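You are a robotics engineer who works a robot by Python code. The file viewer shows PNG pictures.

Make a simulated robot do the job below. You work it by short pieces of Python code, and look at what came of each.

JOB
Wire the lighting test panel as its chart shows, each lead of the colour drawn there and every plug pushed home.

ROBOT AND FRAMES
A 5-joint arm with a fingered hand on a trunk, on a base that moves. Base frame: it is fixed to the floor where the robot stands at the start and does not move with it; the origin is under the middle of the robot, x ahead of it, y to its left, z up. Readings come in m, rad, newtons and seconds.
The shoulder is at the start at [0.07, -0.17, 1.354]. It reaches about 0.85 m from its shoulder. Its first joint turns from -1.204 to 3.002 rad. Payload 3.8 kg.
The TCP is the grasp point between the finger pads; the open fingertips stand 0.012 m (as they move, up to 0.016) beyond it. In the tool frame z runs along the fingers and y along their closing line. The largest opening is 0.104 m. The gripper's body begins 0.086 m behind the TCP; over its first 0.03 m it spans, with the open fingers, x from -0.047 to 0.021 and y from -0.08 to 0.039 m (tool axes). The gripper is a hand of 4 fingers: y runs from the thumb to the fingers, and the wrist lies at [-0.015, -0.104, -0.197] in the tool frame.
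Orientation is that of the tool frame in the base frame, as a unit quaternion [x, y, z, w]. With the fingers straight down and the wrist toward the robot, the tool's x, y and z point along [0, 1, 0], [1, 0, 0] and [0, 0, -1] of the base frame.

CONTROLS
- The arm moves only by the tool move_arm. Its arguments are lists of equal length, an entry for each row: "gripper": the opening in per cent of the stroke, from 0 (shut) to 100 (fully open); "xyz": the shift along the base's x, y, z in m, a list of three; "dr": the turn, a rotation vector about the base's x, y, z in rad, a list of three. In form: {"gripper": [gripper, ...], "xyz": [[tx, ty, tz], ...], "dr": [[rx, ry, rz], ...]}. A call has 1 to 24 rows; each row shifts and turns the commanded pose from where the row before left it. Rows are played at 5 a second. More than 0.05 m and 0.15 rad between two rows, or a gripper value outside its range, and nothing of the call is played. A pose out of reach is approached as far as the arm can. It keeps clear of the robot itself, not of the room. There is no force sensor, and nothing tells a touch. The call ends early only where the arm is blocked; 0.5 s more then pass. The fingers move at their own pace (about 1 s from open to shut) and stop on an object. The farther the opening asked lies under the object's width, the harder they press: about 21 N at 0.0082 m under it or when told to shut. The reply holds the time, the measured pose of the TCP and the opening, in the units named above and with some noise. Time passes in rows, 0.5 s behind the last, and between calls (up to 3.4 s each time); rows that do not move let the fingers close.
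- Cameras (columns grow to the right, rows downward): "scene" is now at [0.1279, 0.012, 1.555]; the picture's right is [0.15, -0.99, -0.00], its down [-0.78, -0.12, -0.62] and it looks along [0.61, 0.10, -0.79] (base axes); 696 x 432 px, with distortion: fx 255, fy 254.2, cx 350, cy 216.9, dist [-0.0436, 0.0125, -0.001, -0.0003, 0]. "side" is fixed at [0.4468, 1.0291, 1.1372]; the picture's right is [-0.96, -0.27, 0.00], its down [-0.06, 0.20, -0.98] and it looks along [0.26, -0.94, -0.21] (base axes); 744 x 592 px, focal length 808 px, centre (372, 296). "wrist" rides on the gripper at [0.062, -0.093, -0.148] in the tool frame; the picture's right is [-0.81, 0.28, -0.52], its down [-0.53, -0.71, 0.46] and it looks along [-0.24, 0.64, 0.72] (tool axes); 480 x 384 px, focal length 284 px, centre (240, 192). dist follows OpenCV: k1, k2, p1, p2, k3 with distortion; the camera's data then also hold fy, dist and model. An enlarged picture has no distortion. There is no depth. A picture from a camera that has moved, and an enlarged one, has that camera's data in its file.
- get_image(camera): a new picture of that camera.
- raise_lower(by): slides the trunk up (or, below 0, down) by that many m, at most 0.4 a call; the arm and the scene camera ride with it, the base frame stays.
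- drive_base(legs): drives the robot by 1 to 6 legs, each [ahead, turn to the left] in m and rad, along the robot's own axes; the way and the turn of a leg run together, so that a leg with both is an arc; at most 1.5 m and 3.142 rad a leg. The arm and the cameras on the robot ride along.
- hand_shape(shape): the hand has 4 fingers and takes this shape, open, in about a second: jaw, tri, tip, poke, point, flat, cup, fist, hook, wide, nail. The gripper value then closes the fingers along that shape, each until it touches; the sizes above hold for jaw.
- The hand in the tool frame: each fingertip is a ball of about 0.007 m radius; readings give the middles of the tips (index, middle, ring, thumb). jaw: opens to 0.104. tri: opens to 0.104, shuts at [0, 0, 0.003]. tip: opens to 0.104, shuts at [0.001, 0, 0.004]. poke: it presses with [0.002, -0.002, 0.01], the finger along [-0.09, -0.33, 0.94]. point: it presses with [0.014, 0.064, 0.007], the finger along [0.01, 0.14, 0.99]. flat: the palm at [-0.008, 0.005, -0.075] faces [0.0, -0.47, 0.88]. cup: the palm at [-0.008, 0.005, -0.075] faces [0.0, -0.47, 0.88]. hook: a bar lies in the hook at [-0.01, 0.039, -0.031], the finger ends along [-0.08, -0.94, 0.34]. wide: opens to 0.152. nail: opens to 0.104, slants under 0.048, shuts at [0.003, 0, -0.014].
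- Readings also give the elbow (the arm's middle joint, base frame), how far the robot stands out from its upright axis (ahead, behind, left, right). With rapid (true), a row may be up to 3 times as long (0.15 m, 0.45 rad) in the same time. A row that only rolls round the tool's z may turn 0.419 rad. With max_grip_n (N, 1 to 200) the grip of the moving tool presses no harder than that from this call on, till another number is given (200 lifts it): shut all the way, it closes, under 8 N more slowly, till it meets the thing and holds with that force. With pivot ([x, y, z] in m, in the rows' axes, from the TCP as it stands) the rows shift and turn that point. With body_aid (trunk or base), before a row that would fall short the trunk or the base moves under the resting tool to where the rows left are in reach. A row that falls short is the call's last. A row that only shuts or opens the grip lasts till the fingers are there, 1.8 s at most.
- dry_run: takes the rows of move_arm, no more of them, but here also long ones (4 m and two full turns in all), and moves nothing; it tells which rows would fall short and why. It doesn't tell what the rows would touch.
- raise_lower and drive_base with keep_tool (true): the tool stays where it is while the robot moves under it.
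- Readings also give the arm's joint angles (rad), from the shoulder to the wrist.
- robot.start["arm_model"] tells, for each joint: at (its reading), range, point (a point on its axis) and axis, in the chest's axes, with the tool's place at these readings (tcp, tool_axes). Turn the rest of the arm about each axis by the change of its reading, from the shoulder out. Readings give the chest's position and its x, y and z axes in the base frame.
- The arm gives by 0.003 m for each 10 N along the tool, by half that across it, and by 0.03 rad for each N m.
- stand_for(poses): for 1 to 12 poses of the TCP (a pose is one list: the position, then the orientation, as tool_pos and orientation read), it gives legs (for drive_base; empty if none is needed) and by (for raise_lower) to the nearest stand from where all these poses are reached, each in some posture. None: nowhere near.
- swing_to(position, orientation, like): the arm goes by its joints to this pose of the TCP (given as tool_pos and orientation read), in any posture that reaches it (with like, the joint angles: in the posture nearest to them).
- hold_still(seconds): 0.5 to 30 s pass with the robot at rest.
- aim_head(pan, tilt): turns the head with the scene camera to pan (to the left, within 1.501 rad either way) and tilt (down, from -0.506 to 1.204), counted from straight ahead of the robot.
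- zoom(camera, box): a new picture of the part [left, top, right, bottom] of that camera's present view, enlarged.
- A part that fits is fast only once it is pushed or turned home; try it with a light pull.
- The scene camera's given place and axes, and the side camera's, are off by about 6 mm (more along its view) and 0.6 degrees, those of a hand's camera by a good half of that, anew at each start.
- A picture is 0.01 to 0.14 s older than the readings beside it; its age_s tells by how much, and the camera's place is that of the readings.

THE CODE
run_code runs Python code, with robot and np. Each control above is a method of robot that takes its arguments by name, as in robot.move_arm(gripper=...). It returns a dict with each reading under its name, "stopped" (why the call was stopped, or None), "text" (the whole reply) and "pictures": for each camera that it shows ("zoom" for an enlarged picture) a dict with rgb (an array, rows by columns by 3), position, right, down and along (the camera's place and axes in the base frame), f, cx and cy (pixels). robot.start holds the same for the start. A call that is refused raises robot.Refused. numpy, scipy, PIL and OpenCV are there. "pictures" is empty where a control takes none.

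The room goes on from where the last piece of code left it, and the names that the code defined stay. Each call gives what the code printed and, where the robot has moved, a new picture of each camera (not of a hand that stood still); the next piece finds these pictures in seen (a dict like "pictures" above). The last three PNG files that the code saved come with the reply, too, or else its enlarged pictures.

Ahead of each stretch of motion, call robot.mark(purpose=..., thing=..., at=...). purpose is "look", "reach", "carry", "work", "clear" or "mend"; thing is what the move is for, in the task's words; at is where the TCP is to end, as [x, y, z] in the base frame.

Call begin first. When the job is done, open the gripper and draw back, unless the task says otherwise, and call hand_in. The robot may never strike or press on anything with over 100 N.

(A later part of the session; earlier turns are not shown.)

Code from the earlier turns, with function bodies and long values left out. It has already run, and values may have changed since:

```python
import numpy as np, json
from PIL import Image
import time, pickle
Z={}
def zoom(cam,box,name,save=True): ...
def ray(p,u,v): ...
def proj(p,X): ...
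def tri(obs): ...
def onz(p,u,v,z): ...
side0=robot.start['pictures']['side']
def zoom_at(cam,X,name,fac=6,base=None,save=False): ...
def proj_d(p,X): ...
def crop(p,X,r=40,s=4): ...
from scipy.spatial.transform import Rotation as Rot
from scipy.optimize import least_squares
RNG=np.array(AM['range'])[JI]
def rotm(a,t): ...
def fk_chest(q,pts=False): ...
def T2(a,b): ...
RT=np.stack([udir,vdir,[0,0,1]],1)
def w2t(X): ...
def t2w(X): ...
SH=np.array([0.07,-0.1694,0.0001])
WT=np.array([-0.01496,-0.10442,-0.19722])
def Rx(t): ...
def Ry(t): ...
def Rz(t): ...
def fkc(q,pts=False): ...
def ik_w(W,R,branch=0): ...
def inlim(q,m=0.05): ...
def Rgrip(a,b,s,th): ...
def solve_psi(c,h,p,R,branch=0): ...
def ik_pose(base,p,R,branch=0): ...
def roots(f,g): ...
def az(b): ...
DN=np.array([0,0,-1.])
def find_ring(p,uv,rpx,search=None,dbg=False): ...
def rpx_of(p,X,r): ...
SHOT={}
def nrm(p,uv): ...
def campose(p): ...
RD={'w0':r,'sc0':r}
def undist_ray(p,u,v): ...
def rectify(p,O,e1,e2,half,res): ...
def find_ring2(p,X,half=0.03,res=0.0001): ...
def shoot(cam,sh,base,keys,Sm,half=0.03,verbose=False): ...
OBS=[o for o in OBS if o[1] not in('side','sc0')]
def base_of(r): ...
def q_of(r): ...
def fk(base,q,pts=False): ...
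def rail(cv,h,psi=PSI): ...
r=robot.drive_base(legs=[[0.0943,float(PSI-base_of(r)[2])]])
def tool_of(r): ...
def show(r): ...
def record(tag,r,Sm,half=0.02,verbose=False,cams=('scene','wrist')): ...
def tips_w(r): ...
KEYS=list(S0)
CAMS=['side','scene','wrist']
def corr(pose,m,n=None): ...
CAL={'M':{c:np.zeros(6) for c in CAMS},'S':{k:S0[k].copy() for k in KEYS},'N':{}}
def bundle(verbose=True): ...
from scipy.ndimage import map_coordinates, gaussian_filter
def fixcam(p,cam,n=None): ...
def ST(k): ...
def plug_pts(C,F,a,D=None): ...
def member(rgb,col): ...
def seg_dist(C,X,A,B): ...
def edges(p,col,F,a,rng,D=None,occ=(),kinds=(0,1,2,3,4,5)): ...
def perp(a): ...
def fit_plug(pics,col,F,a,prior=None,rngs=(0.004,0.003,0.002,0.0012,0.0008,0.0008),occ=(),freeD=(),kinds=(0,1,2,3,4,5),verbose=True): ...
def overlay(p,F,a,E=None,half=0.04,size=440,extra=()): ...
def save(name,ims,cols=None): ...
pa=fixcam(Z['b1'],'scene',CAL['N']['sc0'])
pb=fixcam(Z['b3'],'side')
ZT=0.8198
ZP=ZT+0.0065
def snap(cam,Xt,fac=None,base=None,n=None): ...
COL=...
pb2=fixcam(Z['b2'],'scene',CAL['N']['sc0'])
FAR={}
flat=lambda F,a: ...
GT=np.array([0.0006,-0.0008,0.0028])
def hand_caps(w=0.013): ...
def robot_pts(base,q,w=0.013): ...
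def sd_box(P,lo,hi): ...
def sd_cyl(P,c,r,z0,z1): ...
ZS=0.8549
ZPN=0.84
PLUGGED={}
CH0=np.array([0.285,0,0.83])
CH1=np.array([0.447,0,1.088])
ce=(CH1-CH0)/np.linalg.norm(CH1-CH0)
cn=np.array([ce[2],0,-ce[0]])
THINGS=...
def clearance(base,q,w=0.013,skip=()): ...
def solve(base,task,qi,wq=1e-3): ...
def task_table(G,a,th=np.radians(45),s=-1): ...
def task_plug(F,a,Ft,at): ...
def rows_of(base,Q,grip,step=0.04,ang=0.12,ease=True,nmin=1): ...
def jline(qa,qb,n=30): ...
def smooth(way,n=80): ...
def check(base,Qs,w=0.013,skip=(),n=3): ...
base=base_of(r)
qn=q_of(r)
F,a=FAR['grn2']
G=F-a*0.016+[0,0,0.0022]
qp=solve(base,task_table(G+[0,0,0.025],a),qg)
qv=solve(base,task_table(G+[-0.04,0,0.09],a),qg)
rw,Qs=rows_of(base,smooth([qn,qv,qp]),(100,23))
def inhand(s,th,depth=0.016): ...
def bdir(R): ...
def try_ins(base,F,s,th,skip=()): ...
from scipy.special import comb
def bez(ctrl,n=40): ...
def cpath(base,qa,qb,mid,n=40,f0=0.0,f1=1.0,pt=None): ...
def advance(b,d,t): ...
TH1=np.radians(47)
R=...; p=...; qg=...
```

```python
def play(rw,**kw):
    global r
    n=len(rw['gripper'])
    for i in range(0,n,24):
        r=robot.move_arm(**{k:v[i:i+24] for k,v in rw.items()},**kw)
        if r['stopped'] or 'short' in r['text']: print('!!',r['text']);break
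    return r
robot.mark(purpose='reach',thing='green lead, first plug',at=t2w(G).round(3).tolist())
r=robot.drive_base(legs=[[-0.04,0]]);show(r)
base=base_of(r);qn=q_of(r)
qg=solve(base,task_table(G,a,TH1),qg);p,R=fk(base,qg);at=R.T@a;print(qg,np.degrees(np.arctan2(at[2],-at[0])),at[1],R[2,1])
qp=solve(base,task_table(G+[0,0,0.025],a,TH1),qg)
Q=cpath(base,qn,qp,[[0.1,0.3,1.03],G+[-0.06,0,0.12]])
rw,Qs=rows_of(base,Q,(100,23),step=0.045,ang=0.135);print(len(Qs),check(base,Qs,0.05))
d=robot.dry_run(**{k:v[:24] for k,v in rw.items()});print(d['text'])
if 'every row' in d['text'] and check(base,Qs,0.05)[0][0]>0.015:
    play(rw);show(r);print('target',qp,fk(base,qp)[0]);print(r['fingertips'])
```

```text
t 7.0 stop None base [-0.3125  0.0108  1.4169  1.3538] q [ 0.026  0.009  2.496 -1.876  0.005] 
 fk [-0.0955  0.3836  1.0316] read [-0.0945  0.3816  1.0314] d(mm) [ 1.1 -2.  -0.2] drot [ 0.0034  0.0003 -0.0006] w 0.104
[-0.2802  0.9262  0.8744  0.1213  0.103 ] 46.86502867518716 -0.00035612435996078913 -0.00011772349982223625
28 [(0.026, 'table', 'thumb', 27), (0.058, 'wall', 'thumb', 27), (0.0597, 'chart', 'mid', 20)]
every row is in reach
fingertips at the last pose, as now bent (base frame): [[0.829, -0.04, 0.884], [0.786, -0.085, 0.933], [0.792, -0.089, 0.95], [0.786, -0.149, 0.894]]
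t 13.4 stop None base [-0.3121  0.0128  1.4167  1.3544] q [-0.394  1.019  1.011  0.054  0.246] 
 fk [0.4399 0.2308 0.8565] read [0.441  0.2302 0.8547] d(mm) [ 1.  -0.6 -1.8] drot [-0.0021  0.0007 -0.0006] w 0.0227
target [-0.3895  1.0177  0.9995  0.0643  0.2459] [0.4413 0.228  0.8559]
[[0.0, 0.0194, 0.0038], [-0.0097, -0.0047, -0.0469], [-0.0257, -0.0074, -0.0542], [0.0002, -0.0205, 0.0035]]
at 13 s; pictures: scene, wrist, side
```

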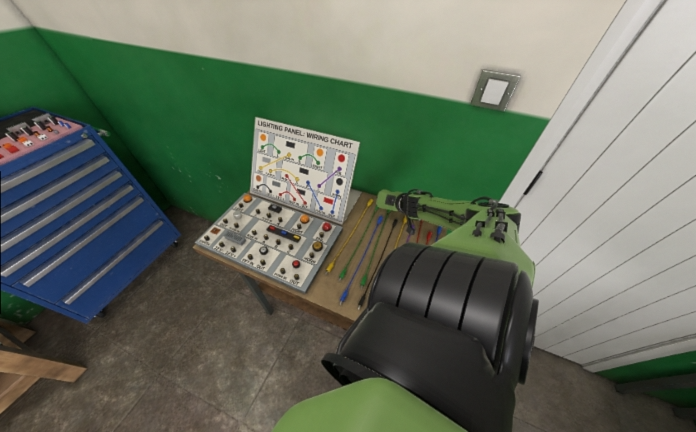

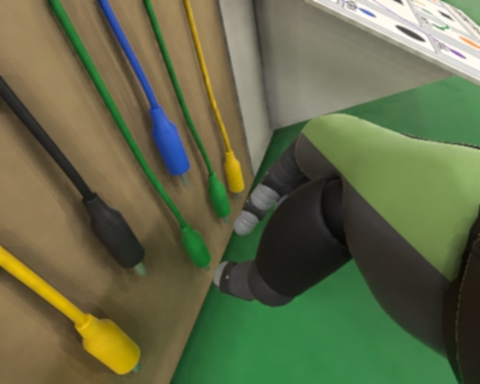

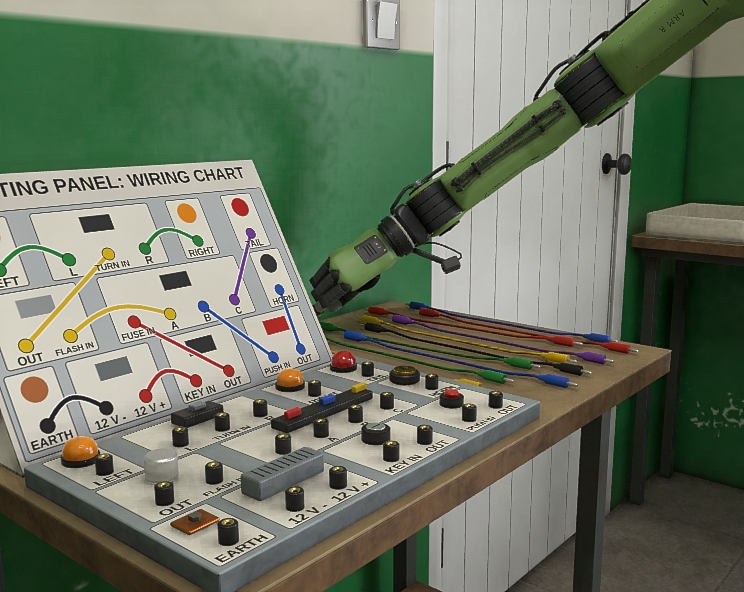

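```python
def wrist_now():
    g=robot.get_image(camera='wrist');return g['pictures']['wrist'],g
w,g=wrist_now();print([k for k in g if k!='pictures'],g['text'][:300])
Rt=Rot.from_quat(r['orientation']).as_matrix();C,Rc=campose(w);print(Rt.T@(C-r['tool_pos']),(Rt.T@Rc).T)
for sh in ('w0','w2'):
    rr=RD[sh];Rt=Rot.from_quat(rr['orientation']).as_matrix();C,Rc=SHOT[sh];print(Rt.T@(C-rr['tool_pos']),(Rt.T@Rc).T.ravel())
def shift(p,n,piv):
    """picture with its camera moved by n (table frame; turn about piv)"""
    Rn=Rot.from_rotvec(n[3:]).as_matrix();q=dict(p);q.update(position=piv+Rn@(p['position']-piv)+n[:3],right=Rn@p['right'],down=Rn@p['down'],along=Rn@p['along']);return q
def locate_by_plugs(items,piv,sig=(0.0015,0.003),rngs=(0.004,0.003,0.002,0.0012,0.0008)):
    n=np.zeros(6)
    for rng in rngs:
        E=[edges(shift(p,n,piv),c,F,a,rng,kinds=(0,1,2,4)) for p,c,F,a in items]
        def res(x):
            o=[x[:3]/sig[0],x[3:]/sig[1]]
            for (p,c,F,a),Ee in zip(items,E):
                if not Ee: continue
                q=shift(p,x,piv);uv=proj_d(q,plug_pts(q['position'],F,a)[0][[e[0] for e in Ee]])
                o.append(np.array([(uv[j]-e[1])@e[2]/e[3]/0.0012 for j,e in enumerate(Ee)]))
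            return np.concatenate(o)
        so=least_squares(res,n,x_scale=0.001,loss='soft_l1');n=so.x
    print('hand is off its reading by',(n[:3]*1e3).round(1),'mm',(n[3:]*1e3).round(1),'mrad; rms mm',(np.sqrt(np.mean(so.fun[6:]**2))*1.2).round(2),[len(e) for e in E])
    return n
items=[(snap('wrist',FAR[k][0]-FAR[k][1]*0.012,base=w),COL[k],*FAR[k]) for k in ('grn2','blu1','grn1','yel1','blk','yel2')]
pt,Rt=tool_of(r);n=locate_by_plugs(items,pt)
tipsT=pt+np.array(r['fingertips'])@Rt.T
save('o',[overlay(shift(p,n,pt),F,a) for p,c,F,a in items],3)
p=snap('wrist',pt,base=w,fac=4);Image.fromarray(p['rgb']).save('o2.png');print(proj_d(p,tipsT[[0,3]]),rpx_of(p,tipsT[0],0.0066),rpx_of(p,tipsT[3],0.0084))
```

```text
['stopped', 'text', 'taken'] taken
[ 0.0614 -0.0927 -0.1487] [[-0.8093  0.2727 -0.5202]
 [-0.5329 -0.7134  0.4551]
 [-0.247   0.6455  0.7227]]
[ 0.0615 -0.0939 -0.1472] [-0.811   0.2754 -0.5162 -0.5324 -0.7131  0.456  -0.2426  0.6447  0.725 ]
[ 0.0633 -0.0929 -0.1464] [-0.8106  0.2758 -0.5166 -0.5328 -0.7135  0.4551 -0.2431  0.6441  0.7253]
hand is off its reading by [ 1.8 -0.2 -1.7] mm [-0.3  0.9 -0.7] mrad; rms mm 0.15 [38, 38, 36, 41, 40, 34]
[[261.0368 104.3683]
 [187.9166 313.5125]] 38.17779730055884 56.048709632940316
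at 13 s; pictures: o.png, o2.png
```

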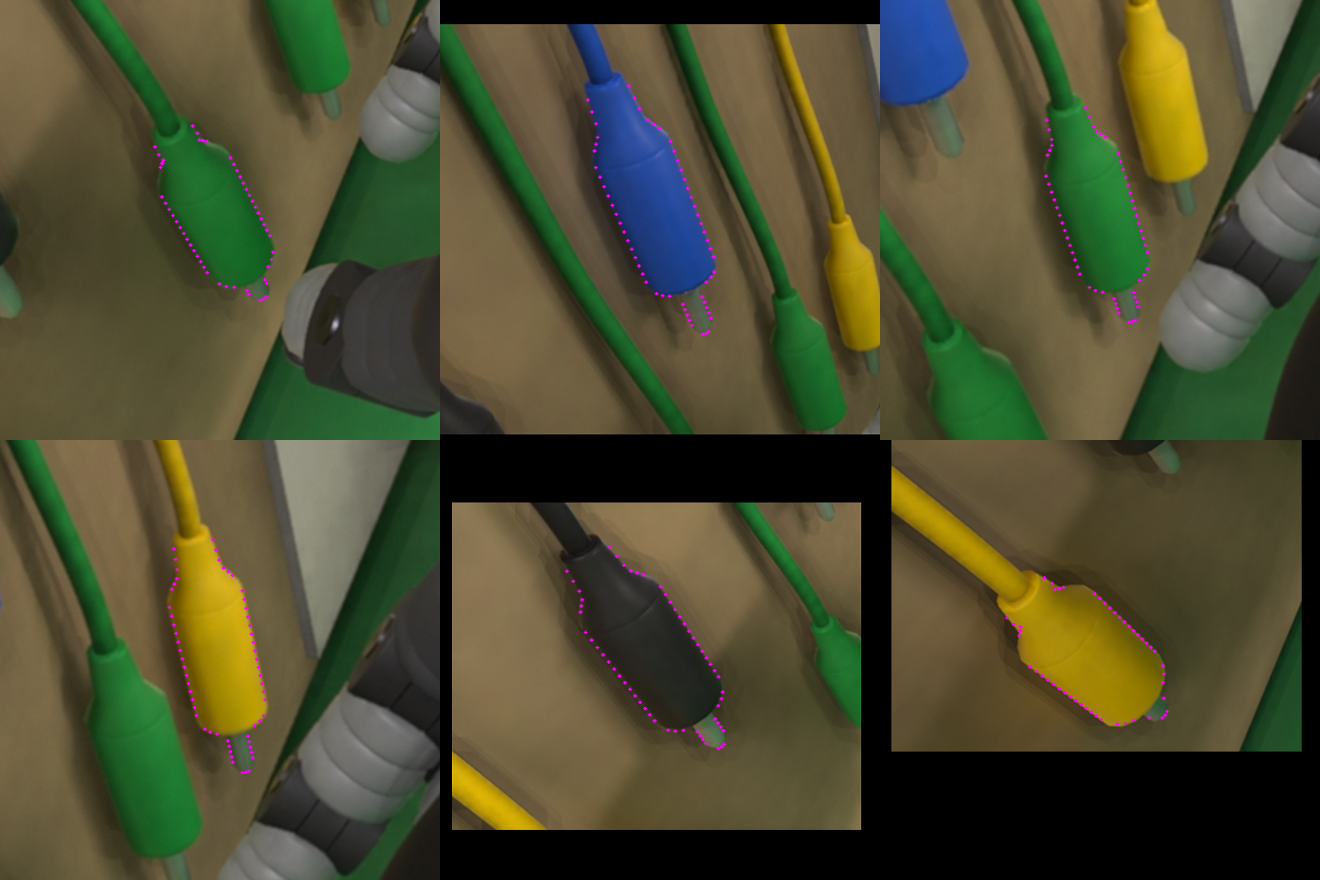

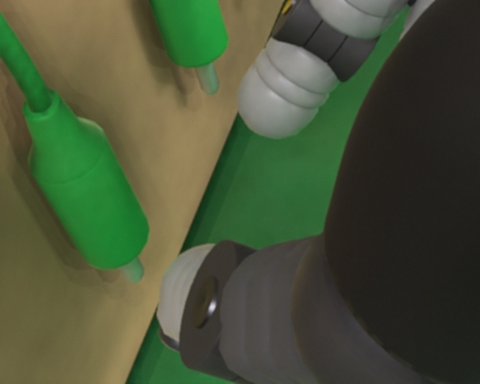

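```python
MOUNT=[]
def note_mount(r,w):
    C,Rc=campose(w);C=w2t(C);Rc=RT.T@Rc
    for p,R in (tool_of(r),fk(base_of(r),q_of(r))): MOUNT.append((R.T@(C-p),R.T@Rc))
for sh in ('w0','w2'):
    C,Rc=SHOT[sh];note_mount(RD[sh],dict(position=C,right=Rc[:,0],down=Rc[:,1],along=Rc[:,2]))
note_mount(r,w)
def mount():
    c=np.mean([m[0] for m in MOUNT],0);c=np.clip(c,np.array([.062,-.093,-.148])-.0005,np.array([.062,-.093,-.148])+.0005)
    return c,Rot.from_matrix([m[1] for m in MOUNT]).mean().as_matrix()
def tool_from(pose):
    C,Rc=pose;c,Rm=mount();R=RT.T@Rc@Rm.T;return w2t(C)-R@c,R
print(mount(),np.array([m[0] for m in MOUNT]))
def fit_ball(p,uv,rp,a0,a1,it=3):
    g=gaussian_filter(p['rgb'].astype(np.float32),(1,1,0));c=np.array(uv,float)
    for k in range(it):
        P=[]
        for an in np.radians(np.linspace(a0,a1,25)):
            d=np.array([np.cos(an),np.sin(an)]);s=np.arange(-1,1.01,0.02)*rp*(0.25,0.15,0.08)[k]+rp;pts=c+s[:,None]*d-0.5
            v=np.stack([map_coordinates(g[...,j],[pts[:,1],pts[:,0]],order=1) for j in range(3)],1);gm=np.linalg.norm(np.gradient(v,axis=0),axis=1);P.append(c+s[np.argmax(gm)]*d)
        P=np.array(P);so=least_squares(lambda x:np.append(np.linalg.norm(P-x[:2],axis=1)-x[2],(x[2]-rp)*0.3),[*c,rp],loss='soft_l1');c=so.x[:2]
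    return c,so.x[2]/rp,np.sqrt(np.mean(so.fun**2))
BALL=[]  # camera, shot of that camera, shot giving the tool, normalized xy, tip in tool frame
SHOT['w3']=campose(w)
for i,uv,rr,aa in ((0,(277,100),0.0066,(30,200)),(3,(213,299),0.0084,(150,250))):
    c,k,e=fit_ball(p,uv,rpx_of(p,tipsT[i],rr),*aa);print(c,k*rr,e);BALL.append(('wrist','w3','w3',nrm(p,c),np.array(r['fingertips'][i])))
for nm,sh,l in (('tips0','w0',((0,(121,281),29,(20,150)),(3,(645,283),36,(50,190)))),('tips1','w2',((0,(127,345),48,(10,130)),(3,(585,251),54,(0,180))))):
    for i,uv,rp,aa in l:
        c,k,e=fit_ball(Z[nm],uv,rp,*aa);tp=np.array(RD[sh]['fingertips'][i]);pt_,Rt_=tool_from(SHOT[sh]);print(c,k*rp/rpx_of(Z[nm],t2w(pt_+Rt_@tp),1),e);BALL.append(('side','side',sh,nrm(Z[nm],c),tp))
# plug edges as observations
PE=[]
def add_edges(cam,sh,p,name,E):
    if len(E)>8: PE.append((cam,sh,name,np.array([e[0] for e in E]),np.array([nrm(p,e[1]) for e in E]),np.array([e[2] for e in E]),np.array([p['f']/e[3] for e in E])))
for (pp,c,F_,a_),k in zip(items,('grn2','blu1','grn1','yel1','blk','yel2')):
    add_edges('wrist','w3',pp,k,edges(shift(pp,n,pt),c,F_,a_,0.0008,kinds=(0,4)))
for k in FAR: add_edges('scene','sc0',pb2,k,edges(pb2,COL[k],*FAR[k],0.0008,kinds=(0,4)))
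NEAR={}
for k,col,F_,a_ in (('nb','blue',[0.0335,0.2402,0.8262],[-1,-0.005,0]),('ng','green',[0.1034,0.2037,0.8262],[-0.998,-0.066,0]),('nr','red',[0.1105,0.072,0.8264],[-0.997,-0.08,0])):
    F_,a_,E=fit_plug([pa,pb],col,F_,a_,rngs=(0.0012,0.0008),kinds=(0,4),verbose=False);NEAR[k]=(F_,a_);add_edges('scene','sc0',pa,k,E[0]);add_edges('side','side',pb,k,E[1])
record('3',r,CAL['S'],0.012,cams=('scene',))
def bundle(verbose=True):
    grp={}
    for o in OBS: grp.setdefault((o[0],o[1]),[]).append(o)
    G=[(c,s,np.array([KEYS.index(o[2]) for o in l]),np.array([o[3] for o in l]),np.array([o[4] for o in l])) for (c,s),l in grp.items()]
    PL={**FAR0,**NEAR};names=list(PL);sig={'side':1.0,'scene':0.25,'wrist':0.4}
    def unpack(x):
        M={c:x[6*i:6*i+6] for i,c in enumerate(CAMS)};S=t2w(np.c_[x[18:58].reshape(20,2),np.full(20,x[58])])
        P={k:(np.array([*x[60+3*i:62+3*i],x[59]]),az(x[62+3*i]/0.02)) for i,k in enumerate(names)};return M,S,P
    def res(x,split=False):
        M,S,P=unpack(x);out=[];parts={}
        for c,s,idx,xy,f in G:
            C,R=corr(SHOT[s],M[c]);d=(S[idx]-C)@R;e=(d[:,:2]/d[:,2:]-xy)*f[:,None];out.append(e.ravel()/sig[c]);parts[s]=round(float(np.sqrt((e**2).mean())),2)
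        for c,s,st,xy,tp in BALL:
            C,R=corr(SHOT[s],M[c]);p_,R_=tool_from(SHOT[st]);d=(t2w(p_+R_@tp)-C)@R;e=(d[:2]/d[2]-xy)*d[2];out.append(e/0.0004)
            if split: print('ball',c,(e*1e3).round(2),end='; ')
        for c,s,k,idx,xy,nn,dep in PE:
            C,R=corr(SHOT[s],M[c]);C=w2t(C);R=RT.T@R;d=(plug_pts(C,*P[k])[0][idx]-C)@R;e=((d[:,:2]/d[:,2:]-xy)*nn).sum(1)*dep;out.append(e/0.0006);parts[s+k]=round(float(np.sqrt((e**2).mean())*1e3),2)
        for c,k in (('side',1),('scene',1),('wrist',0.6)): out.append(M[c]/(k*np.array([.004,.004,.007,.007,.007,.007])))
        if split: print('\n',parts)
        return np.concatenate(out)
    x0=np.concatenate([CAL['M'][c] for c in CAMS]+[ST(k)[:2] for k in KEYS]+[[ST('L')[2],ZP]]+[[*PL[k][0][:2],0.02*np.arctan2(PL[k][1][1],PL[k][1][0])] for k in names])
    so=least_squares(res,x0,x_scale=0.001,loss='soft_l1',f_scale=2.0,max_nfev=12)
    M,S,P=unpack(so.x);CAL['M']={c:M[c].copy() for c in M};CAL['S']={k:S[i].copy() for i,k in enumerate(KEYS)};CAL['P']=P
    if verbose:
        res(so.x,True);sd=np.sqrt(np.diag(np.linalg.inv(so.jac.T@so.jac)))
        for i,c in enumerate(CAMS): print(c,(M[c]*1e3).round(1),'+-',(sd[6*i:6*i+6]*1e3).round(1))
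        print('socket z, plug z',so.x[58:60],'sd',(sd[[18,19,58,59]]*1e3).round(2))
FAR0=dict(FAR);t0=time.time();bundle();print(time.time()-t0)
for k in ('LEFT','L','TURN','R','TAIL','EARTH','OUTP'): print(k,ST(k))
for k in FAR: print(k,CAL['P'][k])
```

```text
(array([ 0.0624, -0.0931, -0.1475]), array([[-0.8103, -0.5326, -0.2444],
       [ 0.2746, -0.7135,  0.6446],
       [-0.5177,  0.4553,  0.7244]])) [[ 0.0615 -0.0939 -0.1472]
 [ 0.0635 -0.0928 -0.1487]
 [ 0.0633 -0.0929 -0.1464]
 [ 0.063  -0.0933 -0.1467]
 [ 0.0614 -0.0927 -0.1487]
 [ 0.0618 -0.0931 -0.147 ]]
[277.0191  98.492 ] 0.006930280840531839 0.46364819528701734
[219.4828 303.6292] 0.009123346735412723 0.9429548464746064
[118.6362 278.4519] 0.007167763416432992 0.28774780220568086
[646.5972 280.1609] 0.008857833963287766 0.3217536408673785
[123.6775 339.5354] 0.007223674289996033 0.21701666312236878
[584.0206 251.2708] 0.008432194983100782 0.5793580499418882
scene []
ball wrist [0.87 0.68]; ball wrist [-1.17  1.13]; ball side [-0.61  0.13]; ball side [0.21 0.84]; ball side [1.06 0.09]; ball side [0.74 0.7 ]; 
 {'w0': 0.41, 'sc1': 0.21, 'side': 0.41, 'sc0': 0.21, 's2': 0.34, 'w2': 0.96, 'w3grn2': 0.13, 'w3blu1': 0.12, 'w3grn1': 0.33, 'w3yel1': 0.38, 'w3blk': 0.25, 'w3yel2': 0.27, 'sc0yel1': 0.17, 'sc0grn1': 0.21, 'sc0blu1': 0.07, 'sc0grn2': 0.19, 'sc0blk': 0.33, 'sc0yel2': 0.21, 'sc0pur': 0.09, 'sc0red1': 0.07, 'sc0red2': 0.07, 'sc0blu2': 0.09, 'sc0nb': 0.09, 'sidenb': 0.14, 'sc0ng': 0.14, 'sideng': 0.28, 'sc0nr': 0.17, 'sidenr': 0.09}
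side [ 3.8 -2.2  0.7 -2.9 -4.1  6.7] +- [0.7 0.5 0.8 0.5 0.6 0.4]
scene [ -4.8   3.7   1.6 -10.    2.9   1. ] +- [0.5 0.5 0.3 0.5 0.6 0.4]
wrist [-0.4 -1.   1.3  4.4  1.7 -1.5] +- [0.4 0.4 0.2 0.8 0.9 0.3]
socket z, plug z [0.8546 0.8262] sd [0.34 0.48 0.29 0.27]
63.37681460380554
LEFT [0.2116 0.751  0.8546]
L [0.2118 0.6709 0.8546]
TURN [0.2118 0.6207 0.8546]
R [0.2115 0.5705 0.8546]
TAIL [0.2116 0.4004 0.8546]
EARTH [0.0372 0.7579 0.8546]
OUTP [0.0373 0.3951 0.8546]
yel1 (array([0.4589, 0.3078, 0.8262]), array([ 0.9991, -0.0428,  0.    ]))
grn1 (array([0.455 , 0.2737, 0.8262]), array([ 1.    , -0.0009,  0.    ]))
blu1 (array([0.3882, 0.2426, 0.8262]), array([1.    , 0.0071, 0.    ]))
grn2 (array([0.4576, 0.2286, 0.8262]), array([0.9975, 0.0701, 0.    ]))
blk (array([0.3976, 0.1861, 0.8262]), array([0.9999, 0.0147, 0.    ]))
yel2 (array([0.4325, 0.1546, 0.8262]), array([1.    , 0.0055, 0.    ]))
pur (array([0.3955, 0.1217, 0.8262]), array([1.    , 0.0017, 0.    ]))
red1 (array([0.4642, 0.1   , 0.8262]), array([0.997 , 0.0773, 0.    ]))
red2 (array([0.3908, 0.0565, 0.8262]), array([ 1.    , -0.0004,  0.    ]))
blu2 (array([0.4324, 0.0287, 0.8262]), array([1.    , 0.0076, 0.    ]))
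at 13 s; pictures: 192_zoom.png, 193_zoom.png, 194_zoom.png
```

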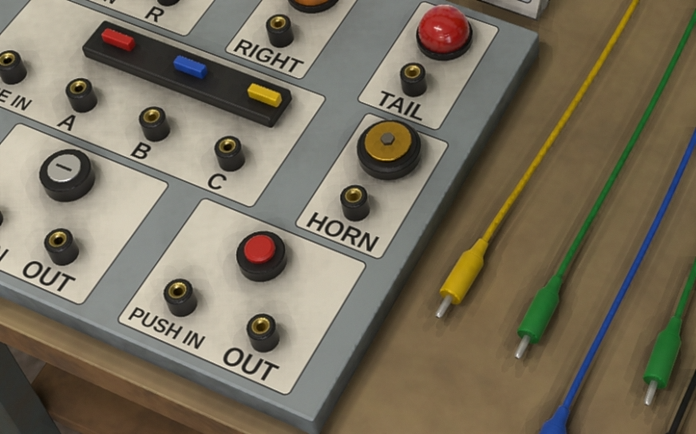

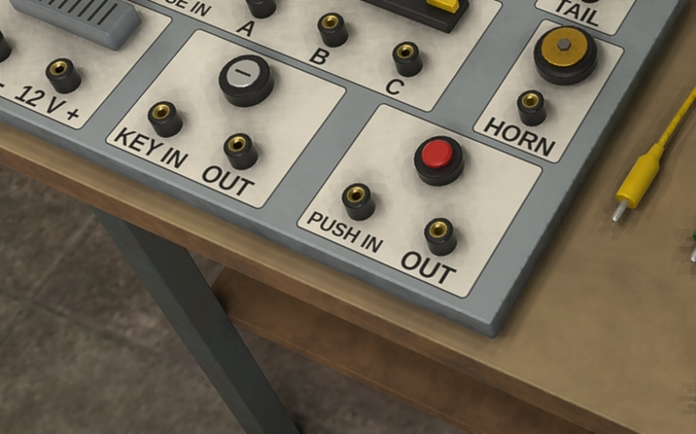

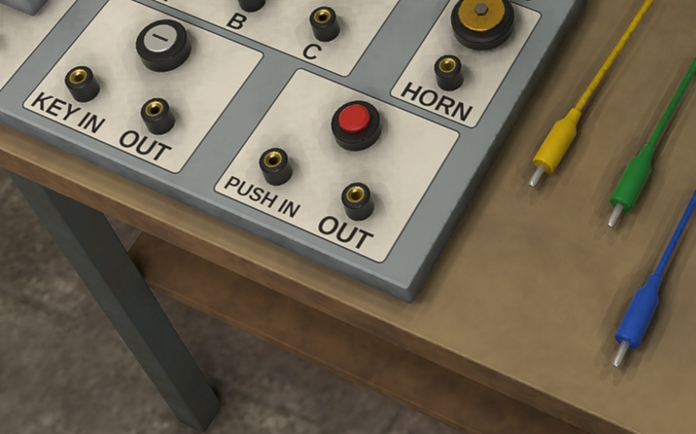

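```python
GT=np.array([0.0001,0.0002,0.0037]);ZT=0.8198;ZP=0.8262;ZS=0.8546
for k in FAR: FAR[k]=CAL['P'][k]
def state(quiet=True):
    global base,qn,w,PT_,RT_
    w=robot.get_image(camera='wrist')['pictures']['wrist']
    if state.last is not r: note_mount(r,w);state.last=r
    PT_,RT_=tool_from(campose(w));b=base_of(r);q0_=q_of(r)
    def res(x):
        p,R=fk(x[5:],x[:5]);return np.concatenate([(p-PT_)/0.00005,Rot.from_matrix(R@RT_.T).as_rotvec()/0.0003,(x[:5]-q0_)/0.001,(x[5:]-b)/[0.0012,0.0012,0.0006,0.0012]])
    x=least_squares(res,np.concatenate([q0_,b]),x_scale=0.001).x;qn=x[:5];base=x[5:]
    if not quiet: print('t',r['time_s'],'base',base,'q',qn,'pinch',PT_+RT_@GT,'w',r['width'],'tips',r['fingertips'][0],r['fingertips'][3])
state.last=r
def line(task_at,Xa,Xb,n=12,q=None):
    Q=[qn if q is None else q]
    for f in np.linspace(0,1,n+1)[1:]: Q.append(solve(base,task_at(Xa+(Xb-Xa)*f),Q[-1]))
    return np.array(Q)
state(False)
F,a=FAR['grn2'];G=F-a*0.016;G[2]=ZT+0.0086
Q=line(lambda X:task_table(X,a,TH1),PT_+RT_@GT,G)
rw,Qs=rows_of(base,Q,23,step=0.008,nmin=4);print(G,len(Qs),check(base,Qs,0.023))
play(rw);state(False);print('err mm',((PT_+RT_@GT-G)*1e3).round(2))
p=snap('wrist',G,base=w,fac=3);p2=snap('side',G,fac=6)
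save('o',[overlay(p,F,a,size=600),overlay(p2,F,a,size=600)])
```

```text
t 13.4 base [-0.3119  0.0127  1.4164  1.354 ] q [-0.3931  1.0201  1.0105  0.0536  0.2457] pinch [0.4434 0.2312 0.8541] w 0.0227 tips [0.0, 0.0194, 0.0038] [0.0002, -0.0205, 0.0035]
[0.4417 0.2274 0.8284] 6 [(0.0011, 'table', 'thumb', 5), (0.0594, 'wall', 'thumb', 0), (0.0878, 'chart', 'mid', 0)]
t 14.9 base [-0.313   0.0125  1.4164  1.3544] q [-0.2974  0.9317  0.8774  0.1376  0.1243] pinch [0.4414 0.2259 0.8281] w 0.0228 tips [0.0, 0.0194, 0.0038] [-0.0006, -0.0201, 0.0029]
err mm [-0.32 -1.52 -0.33]
at 15 s; pictures: scene, wrist, side, o.png
```

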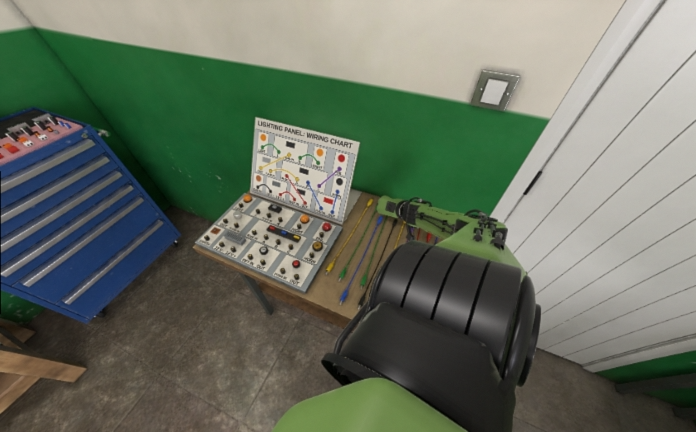

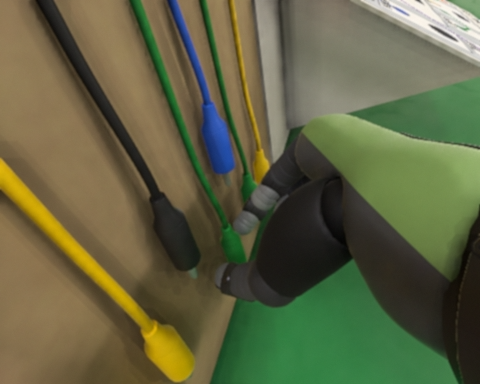

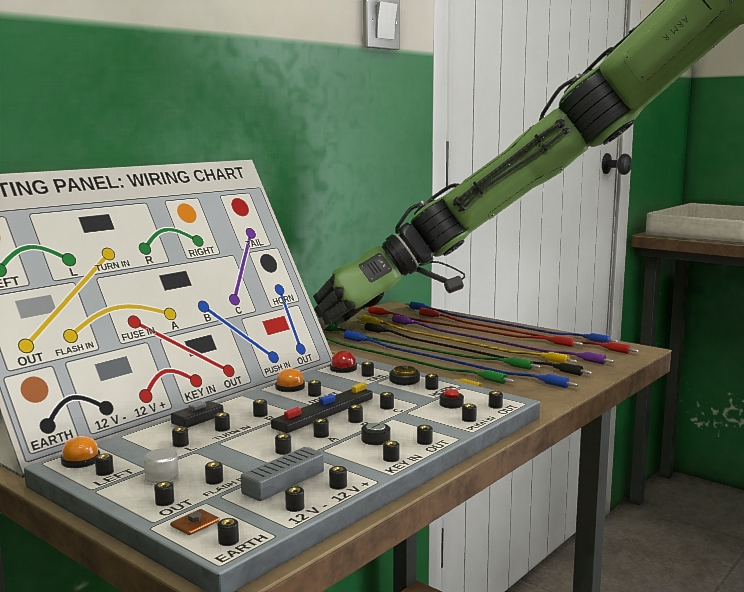

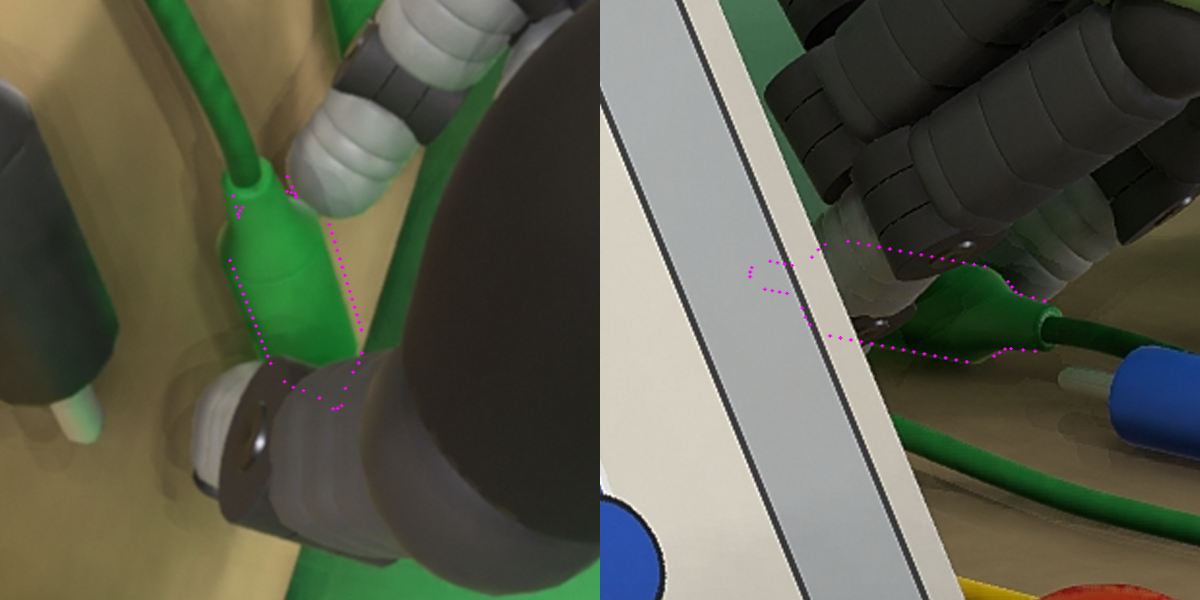

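```python
def grip(g,**kw):
    global r
    r=robot.move_arm(gripper=[g],xyz=[[0,0,0]],dr=[[0,0,0]],**kw);return r
grip(0);state(False)
p=snap('wrist',G,base=w,fac=3);im1=overlay(p,F,a,size=500)
robot.mark(purpose='carry',thing='green lead, first plug',at=t2w(ST('L')+[0,0,0.02]).round(3).tolist())
G0=PT_+RT_@GT
Q=line(lambda X:task_table(X,a,TH1),G0,G0+[-0.012,0,0.03])
rw,Qs=rows_of(base,Q,0,step=0.01,nmin=4);play(rw);state(False)
Ft,at=inhand(-1,TH1);F1=PT_+RT_@Ft;a1=RT_@at
p=snap('wrist',F1,base=w,fac=3);p2=snap('side',F1,fac=6);p3=snap('scene',F1)
save('o',[im1,overlay(p,F1,a1,size=500),overlay(p2,F1,a1,size=500),overlay(p3,F1,a1,size=500)],2)
```

```text
t 15.6 base [-0.3118  0.0128  1.4169  1.3547] q [-0.295   0.932   0.8766  0.1408  0.124 ] pinch [0.4427 0.2282 0.8292] w 0.0066 tips [0.0, 0.0135, 0.0053] [-0.0001, -0.0125, 0.0027]
t 17.1 base [-0.312   0.0126  1.4166  1.3539] q [-0.4853  1.0733  1.0998  0.0137  0.3597] pinch [0.4306 0.2254 0.8584] w 0.0046 tips [0.0015, 0.0099, 0.0051] [0.0001, -0.0122, 0.0031]
at 17 s; pictures: scene, wrist, side, o.png
```

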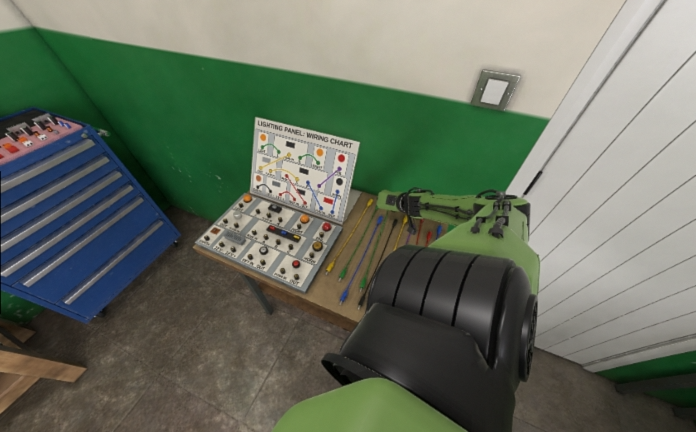

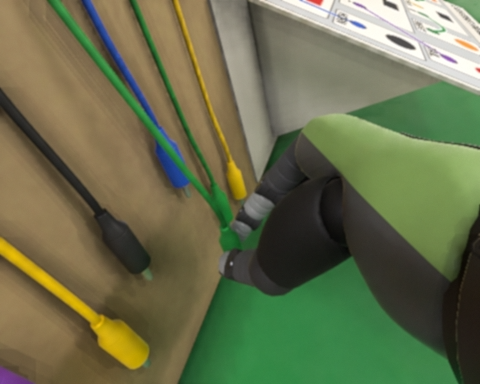

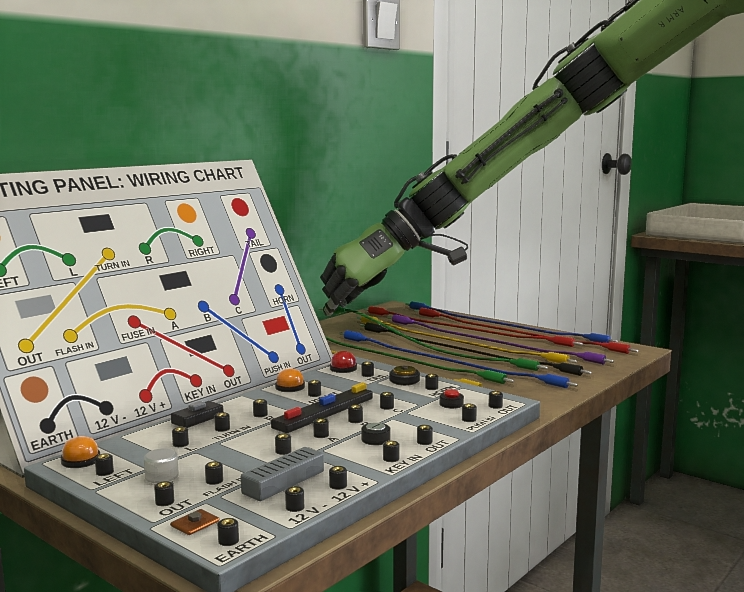

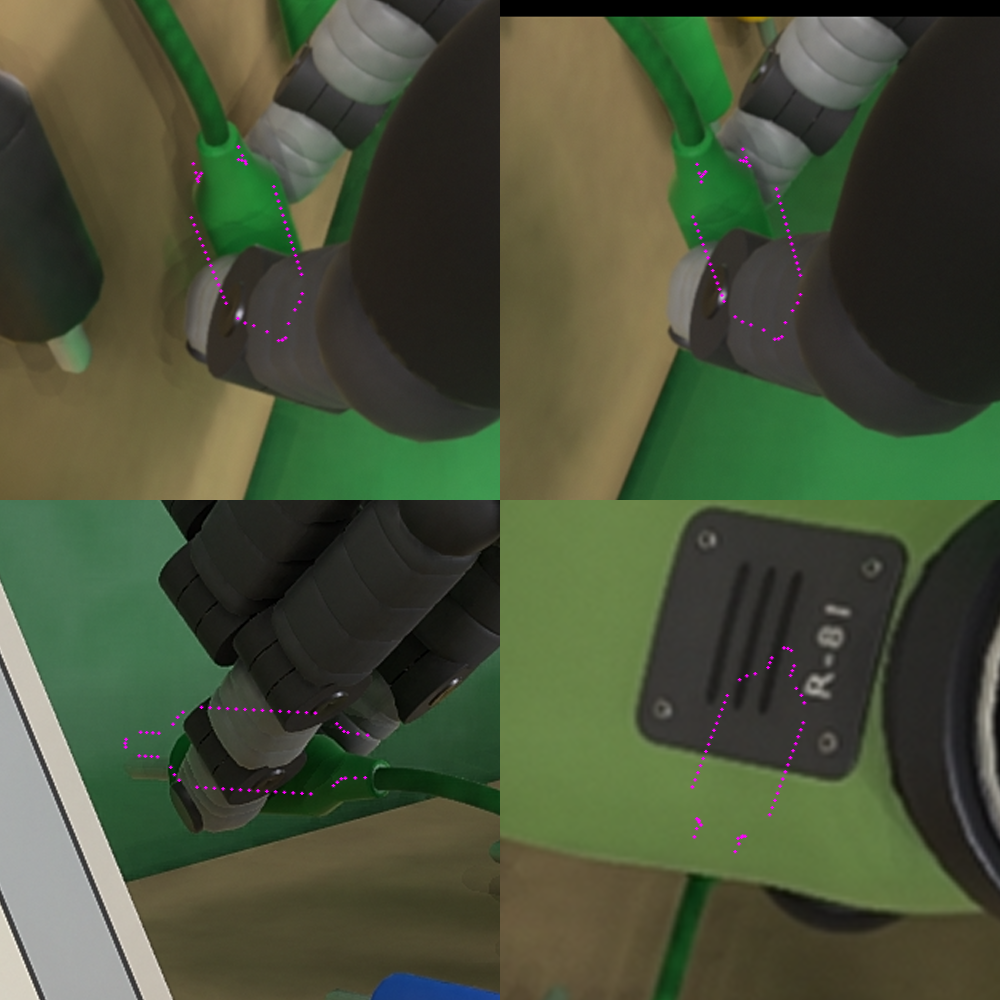

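```python
def occ_now(margin=0.001):
    tp=np.array(r['fingertips']);caps=hand_caps(max(0.008,tp[0,1]-tp[3,1]-0.0144));o=[]
    for i,(n_,a_,b_,r_) in enumerate(caps):
        if i==0: a_=tp[0]
        if i==3: a_=tp[3]
        if n_!='cam': o.append((PT_+RT_@a_,PT_+RT_@b_,r_+margin))
    return o
def inhand_of(F,a,show=True):
    Ft=RT_.T@(F-PT_);at=RT_.T@a;tp=np.array(r['fingertips']);m=(tp[0]+tp[3])/2;d=(Ft-m)@at;off=(Ft-m)-d*at
    if show: print('in hand: F',Ft,'a',at,'theta',round(np.degrees(np.arctan2(at[2],abs(at[0]))),1),'depth mm',round(d*1e3,1),'off mm',(off*1e3).round(1))
    return Ft,at
F1b,a1b,E=fit_plug([p,p2],'green',F1+[0,0,-0.0035],a1,occ=occ_now(-0.001),rngs=(0.003,0.002,0.0012,0.0008))
inhand_of(F1b,a1b)
tipsT=PT_+np.array(r['fingertips'])@RT_.T
save('o',[overlay(p,F1b,a1b,E[0],size=650,half=0.03,extra=tipsT[[0,3]]),overlay(p2,F1b,a1b,E[1],size=650,half=0.03,extra=tipsT[[0,3]])],2)
```

```text
fit F [0.4455 0.2276 0.8535] a [ 0.9898  0.1029 -0.0982] n [16, 33] inl [16, 30] sd mm [0.14 0.14 0.06] deg [0.3 0.3] {}
in hand: F [-0.0079  0.0015  0.0173] a [-0.6761  0.0355  0.736 ] theta 47.4 depth mm 15.7 off mm [1.9 2.1 1.7]
at 17 s; pictures: o.png
```

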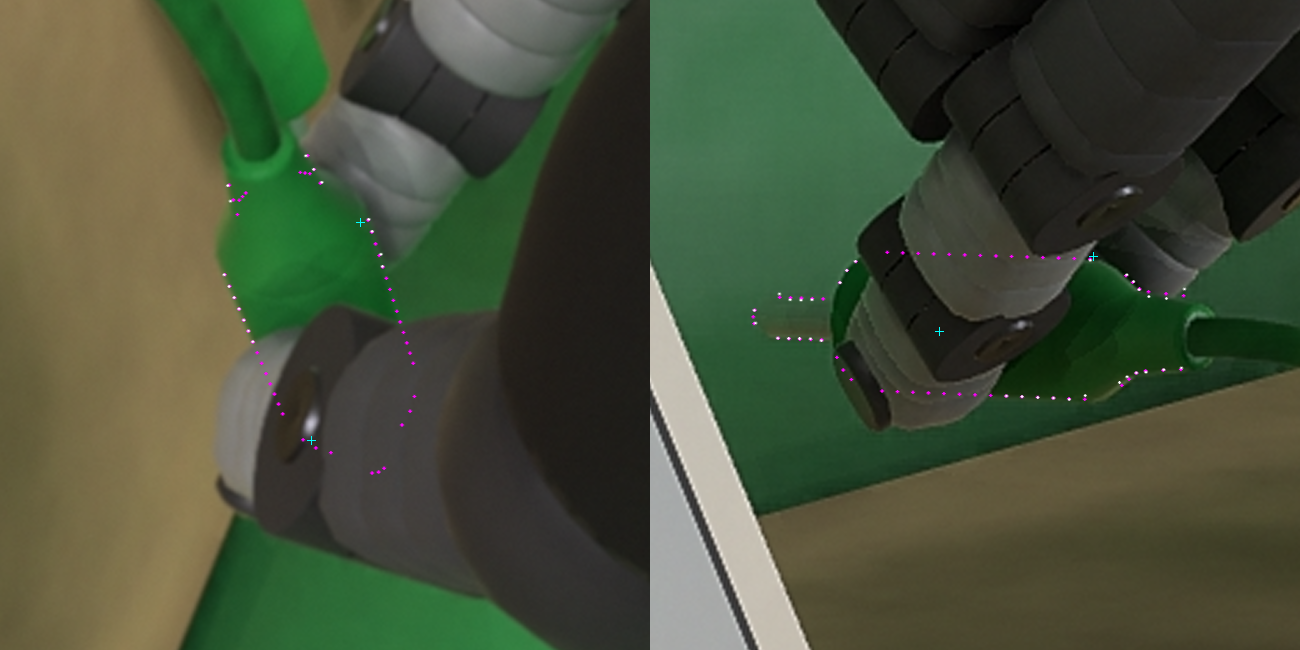

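```python
IH=(RT_.T@(F1b-PT_),RT_.T@a1b)
scn=robot.get_image(camera='scene')['pictures']['scene'];Cs=w2t(scn['position'])
CAMC=Rz(-base[2])@(Cs-[base[0],base[1],base[3]]);print('scene cam in chest',CAMC)
SIDEC=fixcam(side0,'side')['position'];print(SIDEC)
def los(base,q,C,X):
    P,Rr,Nm=robot_pts(base,q);S=np.array([base[0],base[1],base[3]])
    P=np.vstack([P,[S+Rz(base[2])@[0.07,y,0] for y in(-0.1,-0.14,-0.18)]]);Rr=np.append(Rr,[0.075]*3)
    d=X-C;L=np.linalg.norm(d);d/=L;s=(P-C)@d;e=np.linalg.norm(P-C-s[:,None]*d,axis=1)-Rr
    return float(e[(s<L)&(s>0)].min()) if ((s<L)&(s>0)).any() else 1
def ins_q(base,F,ih,qi=None,a=DN):
    s=np.sign(ih[1][0]);qi=np.array([0,0.3,1.5,-0.6,1.3 if s<0 else -0.8]) if qi is None else qi
    q=solve(base,task_plug(F,a,*ih),qi);p,R=fk(base,q);e=np.linalg.norm(R@ih[1]-a)+np.linalg.norm(p+R@ih[0]-F)*10
    return q if e<0.005 else None
def desc(base,F,ih,skip=()):
    q=ins_q(base,F,ih)
    if q is None: return 'no'
    C=np.array([base[0],base[1],base[3]])+Rz(base[2])@CAMC;X=F+[0,0,-0.012]
    return f"b{bdir(fk(base,q)[1]):.0f} q{q.round(1)} {clearance(base,q,skip=skip)[0]} see{los(base,q,C,X)*1e3:.0f}/{los(base,q,SIDEC,X)*1e3:.0f}"
IH2=inhand(1,np.radians(50))
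for cu,cv,ps in ((-0.37,0.42,58),(-0.37,0.32,58),(-0.35,0.3,70),(-0.35,0.4,70),(-0.4,0.4,80),(-0.35,0.45,40),(-0.35,0.55,30)):
    b=np.array([cu,cv,np.radians(ps),1.354]);print(cu,cv,ps)
    print('   L  ',desc(b,ST('L'),IH,('L',)));print('   hng',desc(b,np.array([-0.014,0.672,0.765]),IH2));print('   low',desc(b,np.array([-0.008,0.672,0.62]),IH2));print('   LEF',desc(b,ST('LEFT'),IH2,('LEFT',)))
```

```text
scene cam in chest [ 0.0942 -0.0695  0.2055]
[-0.3909  1.0962  1.1392]
-0.37 0.42 58
   L   b87 q[-0.1  0.5  1.6 -0.7  1.7] (0.0115, 'turnsw', 'ring') see-7/17
   hng b10 q[-0.4 -0.1  1.8 -0.5 -1. ] (0.0033, 'table', 'thumb') see-11/8
   low b10 q[-0.1 -0.   0.9  0.1 -1. ] (0.0414, 'table', 'wrist') see-7/1
   LEF b-5 q[ 0.2  0.2  1.5 -0.8 -0.7] (0.0143, 'lampL', 'index') see-38/19
-0.37 0.32 58
   L   b90 q[ 0.1  0.3  1.4 -0.7  1.4] (0.0115, 'turnsw', 'ring') see-6/17
   hng b14 q[-0.1 -0.2  1.5 -0.5 -1.1] (0.0024, 'table', 'thumb') see-14/8
   low b14 q[ 0.2 -0.1  0.5  0.2 -1.1] (0.0357, 'table', 'wrist') see-8/1
   LEF b1 q[ 0.4  0.1  1.1 -0.7 -0.8] (0.0147, 'lampL', 'thumb') see-44/18
-0.35 0.3 70
   L   b94 q[-0.1  0.5  1.5 -0.7  1.7] (0.0115, 'turnsw', 'ring') see-6/18
   hng b21 q[-0.2 -0.   1.6 -0.5 -1. ] (0.0011, 'table', 'thumb') see-9/8
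   low b20 q[ 0.1  0.   0.7  0.1 -0.9] (0.0241, 'table', 'fore') see-12/1
   LEF b2 q[ 0.3  0.3  1.3 -0.7 -0.6] (0.0146, 'lampL', 'thumb') see-44/18
-0.35 0.4 70
   L   b99 q[-0.4  0.8  1.7 -0.5  2. ] (0.0115, 'turnsw', 'ring') see-5/19
   hng b19 q[-0.5  0.1  1.8 -0.4 -0.8] (0.0015, 'table', 'thumb') see-14/8
   low b18 q[-0.2  0.1  1.   0.1 -0.9] (0.0284, 'table', 'fore') see-9/1
   LEF b-2 q[ 0.   0.5  1.6 -0.8 -0.4] (0.0148, 'lampL', 'index') see-32/18
-0.4 0.4 80
   L   no
   hng b27 q[-0.6  0.4  1.8 -0.3 -0.5] (-0.0009, 'table', 'thumb') see-2/9
   low b23 q[-0.2  0.2  1.   0.2 -0.6] (0.0171, 'table', 'fore') see-10/2
   LEF b-7 q[-0.1  0.7  1.5 -0.7  0.1] (0.0137, 'lampL', 'index') see-35/19
-0.35 0.45 40
   L   b83 q[ 0.   0.1  1.6 -0.7  1.2] (0.0115, 'turnsw', 'ring') see-10/16
   hng b-2 q[-0.4 -0.4  1.7 -0.4 -1.4] (0.0058, 'table', 'thumb') see-1/9
   low b-1 q[-0.1 -0.2  0.8  0.1 -1.2] (0.0541, 'table', 'wrist') see1/-0
   LEF b-3 q[ 0.2 -0.1  1.4 -0.8 -1.1] (0.0146, 'lampL', 'index') see-37/19
-0.35 0.55 30
   L   b75 q[-0.   0.1  1.7 -0.7  1.2] (0.0134, 'turnsw', 'ring') see-17/15
   hng no
   low b-13 q[-0.2 -0.2  1.   0.2 -1.2] (0.0569, 'table', 'palm') see1/2
   LEF b-11 q[ 0.1 -0.2  1.6 -0.8 -1.2] (0.0129, 'lampL', 'index') see-37/20
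at 17 s; pictures: none, as the robot has not moved
```

```python
def task_soft(X,a,at,sig=0.3): return lambda p,R:np.concatenate([(p+R@GT-X)/0.0002,(R@at-a)/sig])
def chain(Qs): return np.vstack([Qs[0]]+[Q[1:] for Q in Qs[1:]])
STAND=np.array([-0.37,0.38,np.radians(58),base[3]])
qc=solve(STAND,task_soft(np.array([-0.055,0.70,1.14]),DN,IH[1]),np.array([0.1,0,1.9,-0.9,1.2]),wq=1.5)
p_,R_=fk(STAND,qc);print(qc,p_,R_@IH[1],'now at',fk(base,qc)[0])
Q=cpath(base,qn,qc,[[0.40,0.222,1.08],[0.25,0.2,1.30],[0.0,0.18,1.27],[-0.08,0.3,1.2]],n=50)
rw,Qs=rows_of(base,Q,0,step=0.04,ang=0.12);print(len(Qs),check(base,Qs))
tail=np.array([0.141,0.206,ZP])
for q in Qs[::2]:
    p_,R_=fk(base,q);print(p_,(R_@IH[1]).round(2),q.round(2),round(np.linalg.norm(p_-tail),3))
```

```text
[-0.3578 -0.3814  1.8584  0.7858  1.0894] [-0.0559  0.6969  1.1381] [ 0.5273  0.8283 -0.1891] now at [-0.1479  0.4275  1.1381]
54 [(-0.0024, 'wall', 'fore', 16), (0.0313, 'table', 'index', 0), (0.0843, 'chart', 'mid', 5)]
[0.4282 0.2251 0.8612] [ 0.99  0.1  -0.1 ] [-0.49  1.07  1.1   0.01  0.36] 0.29
[0.4257 0.224  0.8849] [ 0.98  0.1  -0.16] [-0.62  1.2   1.19 -0.    0.56] 0.291
[0.4209 0.2235 0.9116] [ 0.95  0.1  -0.3 ] [-0.82  1.42  1.21  0.1   0.87] 0.293
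[0.4171 0.2246 0.9253] [ 0.89  0.2  -0.41] [-0.82  1.43  1.08  0.39  0.92] 0.294
[0.4105 0.2223 0.9479] [ 0.8   0.32 -0.5 ] [-0.76  1.41  0.93  0.71  0.93] 0.296
[0.3982 0.2202 0.984 ] [ 0.69  0.44 -0.57] [-0.7   1.4   0.79  1.02  0.99] 0.302
[0.377  0.2174 1.031 ] [ 0.55  0.56 -0.63] [-0.62  1.39  0.66  1.34  1.1 ] 0.313
[0.3482 0.2145 1.0786] [ 0.36  0.66 -0.66] [-0.52  1.39  0.57  1.61  1.23] 0.327
[0.315  0.2122 1.12  ] [ 0.15  0.73 -0.66] [-0.43  1.38  0.55  1.82  1.38] 0.341
[0.2796 0.2112 1.1535] [-0.09  0.75 -0.65] [-0.36  1.38  0.6   1.97  1.52] 0.355
[0.2562 0.2116 1.1717] [-0.24  0.62 -0.75] [-0.42  1.44  0.7   1.99  1.68] 0.364
[0.2362 0.2125 1.1845] [-0.36  0.43 -0.83] [-0.48  1.5   0.79  1.99  1.86] 0.371
[0.2147 0.2139 1.1961] [-0.47  0.23 -0.85] [-0.52  1.54  0.89  1.99  2.05] 0.377
[0.181  0.217  1.2103] [-0.58  0.05 -0.81] [-0.52  1.56  1.04  1.99  2.21] 0.386
[0.149  0.2209 1.2205] [-0.64  0.13 -0.76] [-0.44  1.53  1.18  1.99  2.11] 0.395
[0.1279 0.2242 1.2252] [-0.69  0.26 -0.68] [-0.35  1.47  1.27  1.99  1.99] 0.4
[0.1026 0.2294 1.2289] [-0.75  0.37 -0.56] [-0.27  1.39  1.36  1.97  1.88] 0.405
[0.0356 0.2505 1.2283] [-0.81  0.44 -0.39] [-0.21  1.24  1.59  1.79  1.85] 0.418
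[-0.0087  0.2724  1.2191] [-0.8   0.56 -0.2 ] [-0.19  1.05  1.69  1.63  1.77] 0.426
[-0.0391  0.2926  1.2085] [-0.73  0.69 -0.04] [-0.2   0.86  1.74  1.51  1.67] 0.431
[-0.0639  0.3135  1.1969] [-0.59  0.8   0.08] [-0.23  0.67  1.77  1.39  1.57] 0.437
[-0.085  0.335  1.185] [-0.43  0.9   0.11] [-0.27  0.49  1.81  1.25  1.47] 0.443
[-0.102   0.3556  1.1738] [-0.27  0.96  0.05] [-0.33  0.32  1.87  1.08  1.39] 0.45
[-0.1151  0.3717  1.1656] [-0.13  0.99 -0.05] [-0.39  0.16  1.96  0.89  1.31] 0.456
[-0.124   0.3788  1.1637] [ 0.02  0.99 -0.15] [-0.46 -0.06  2.04  0.74  1.21] 0.463
[-0.1244  0.3831  1.1604] [ 0.14  0.95 -0.27] [-0.52 -0.27  2.12  0.6   1.11] 0.462
[-0.1403  0.4132  1.1448] [ 0.17  0.97 -0.2 ] [-0.4  -0.36  1.93  0.75  1.09] 0.473
at 17 s; pictures: none, as the robot has not moved
```

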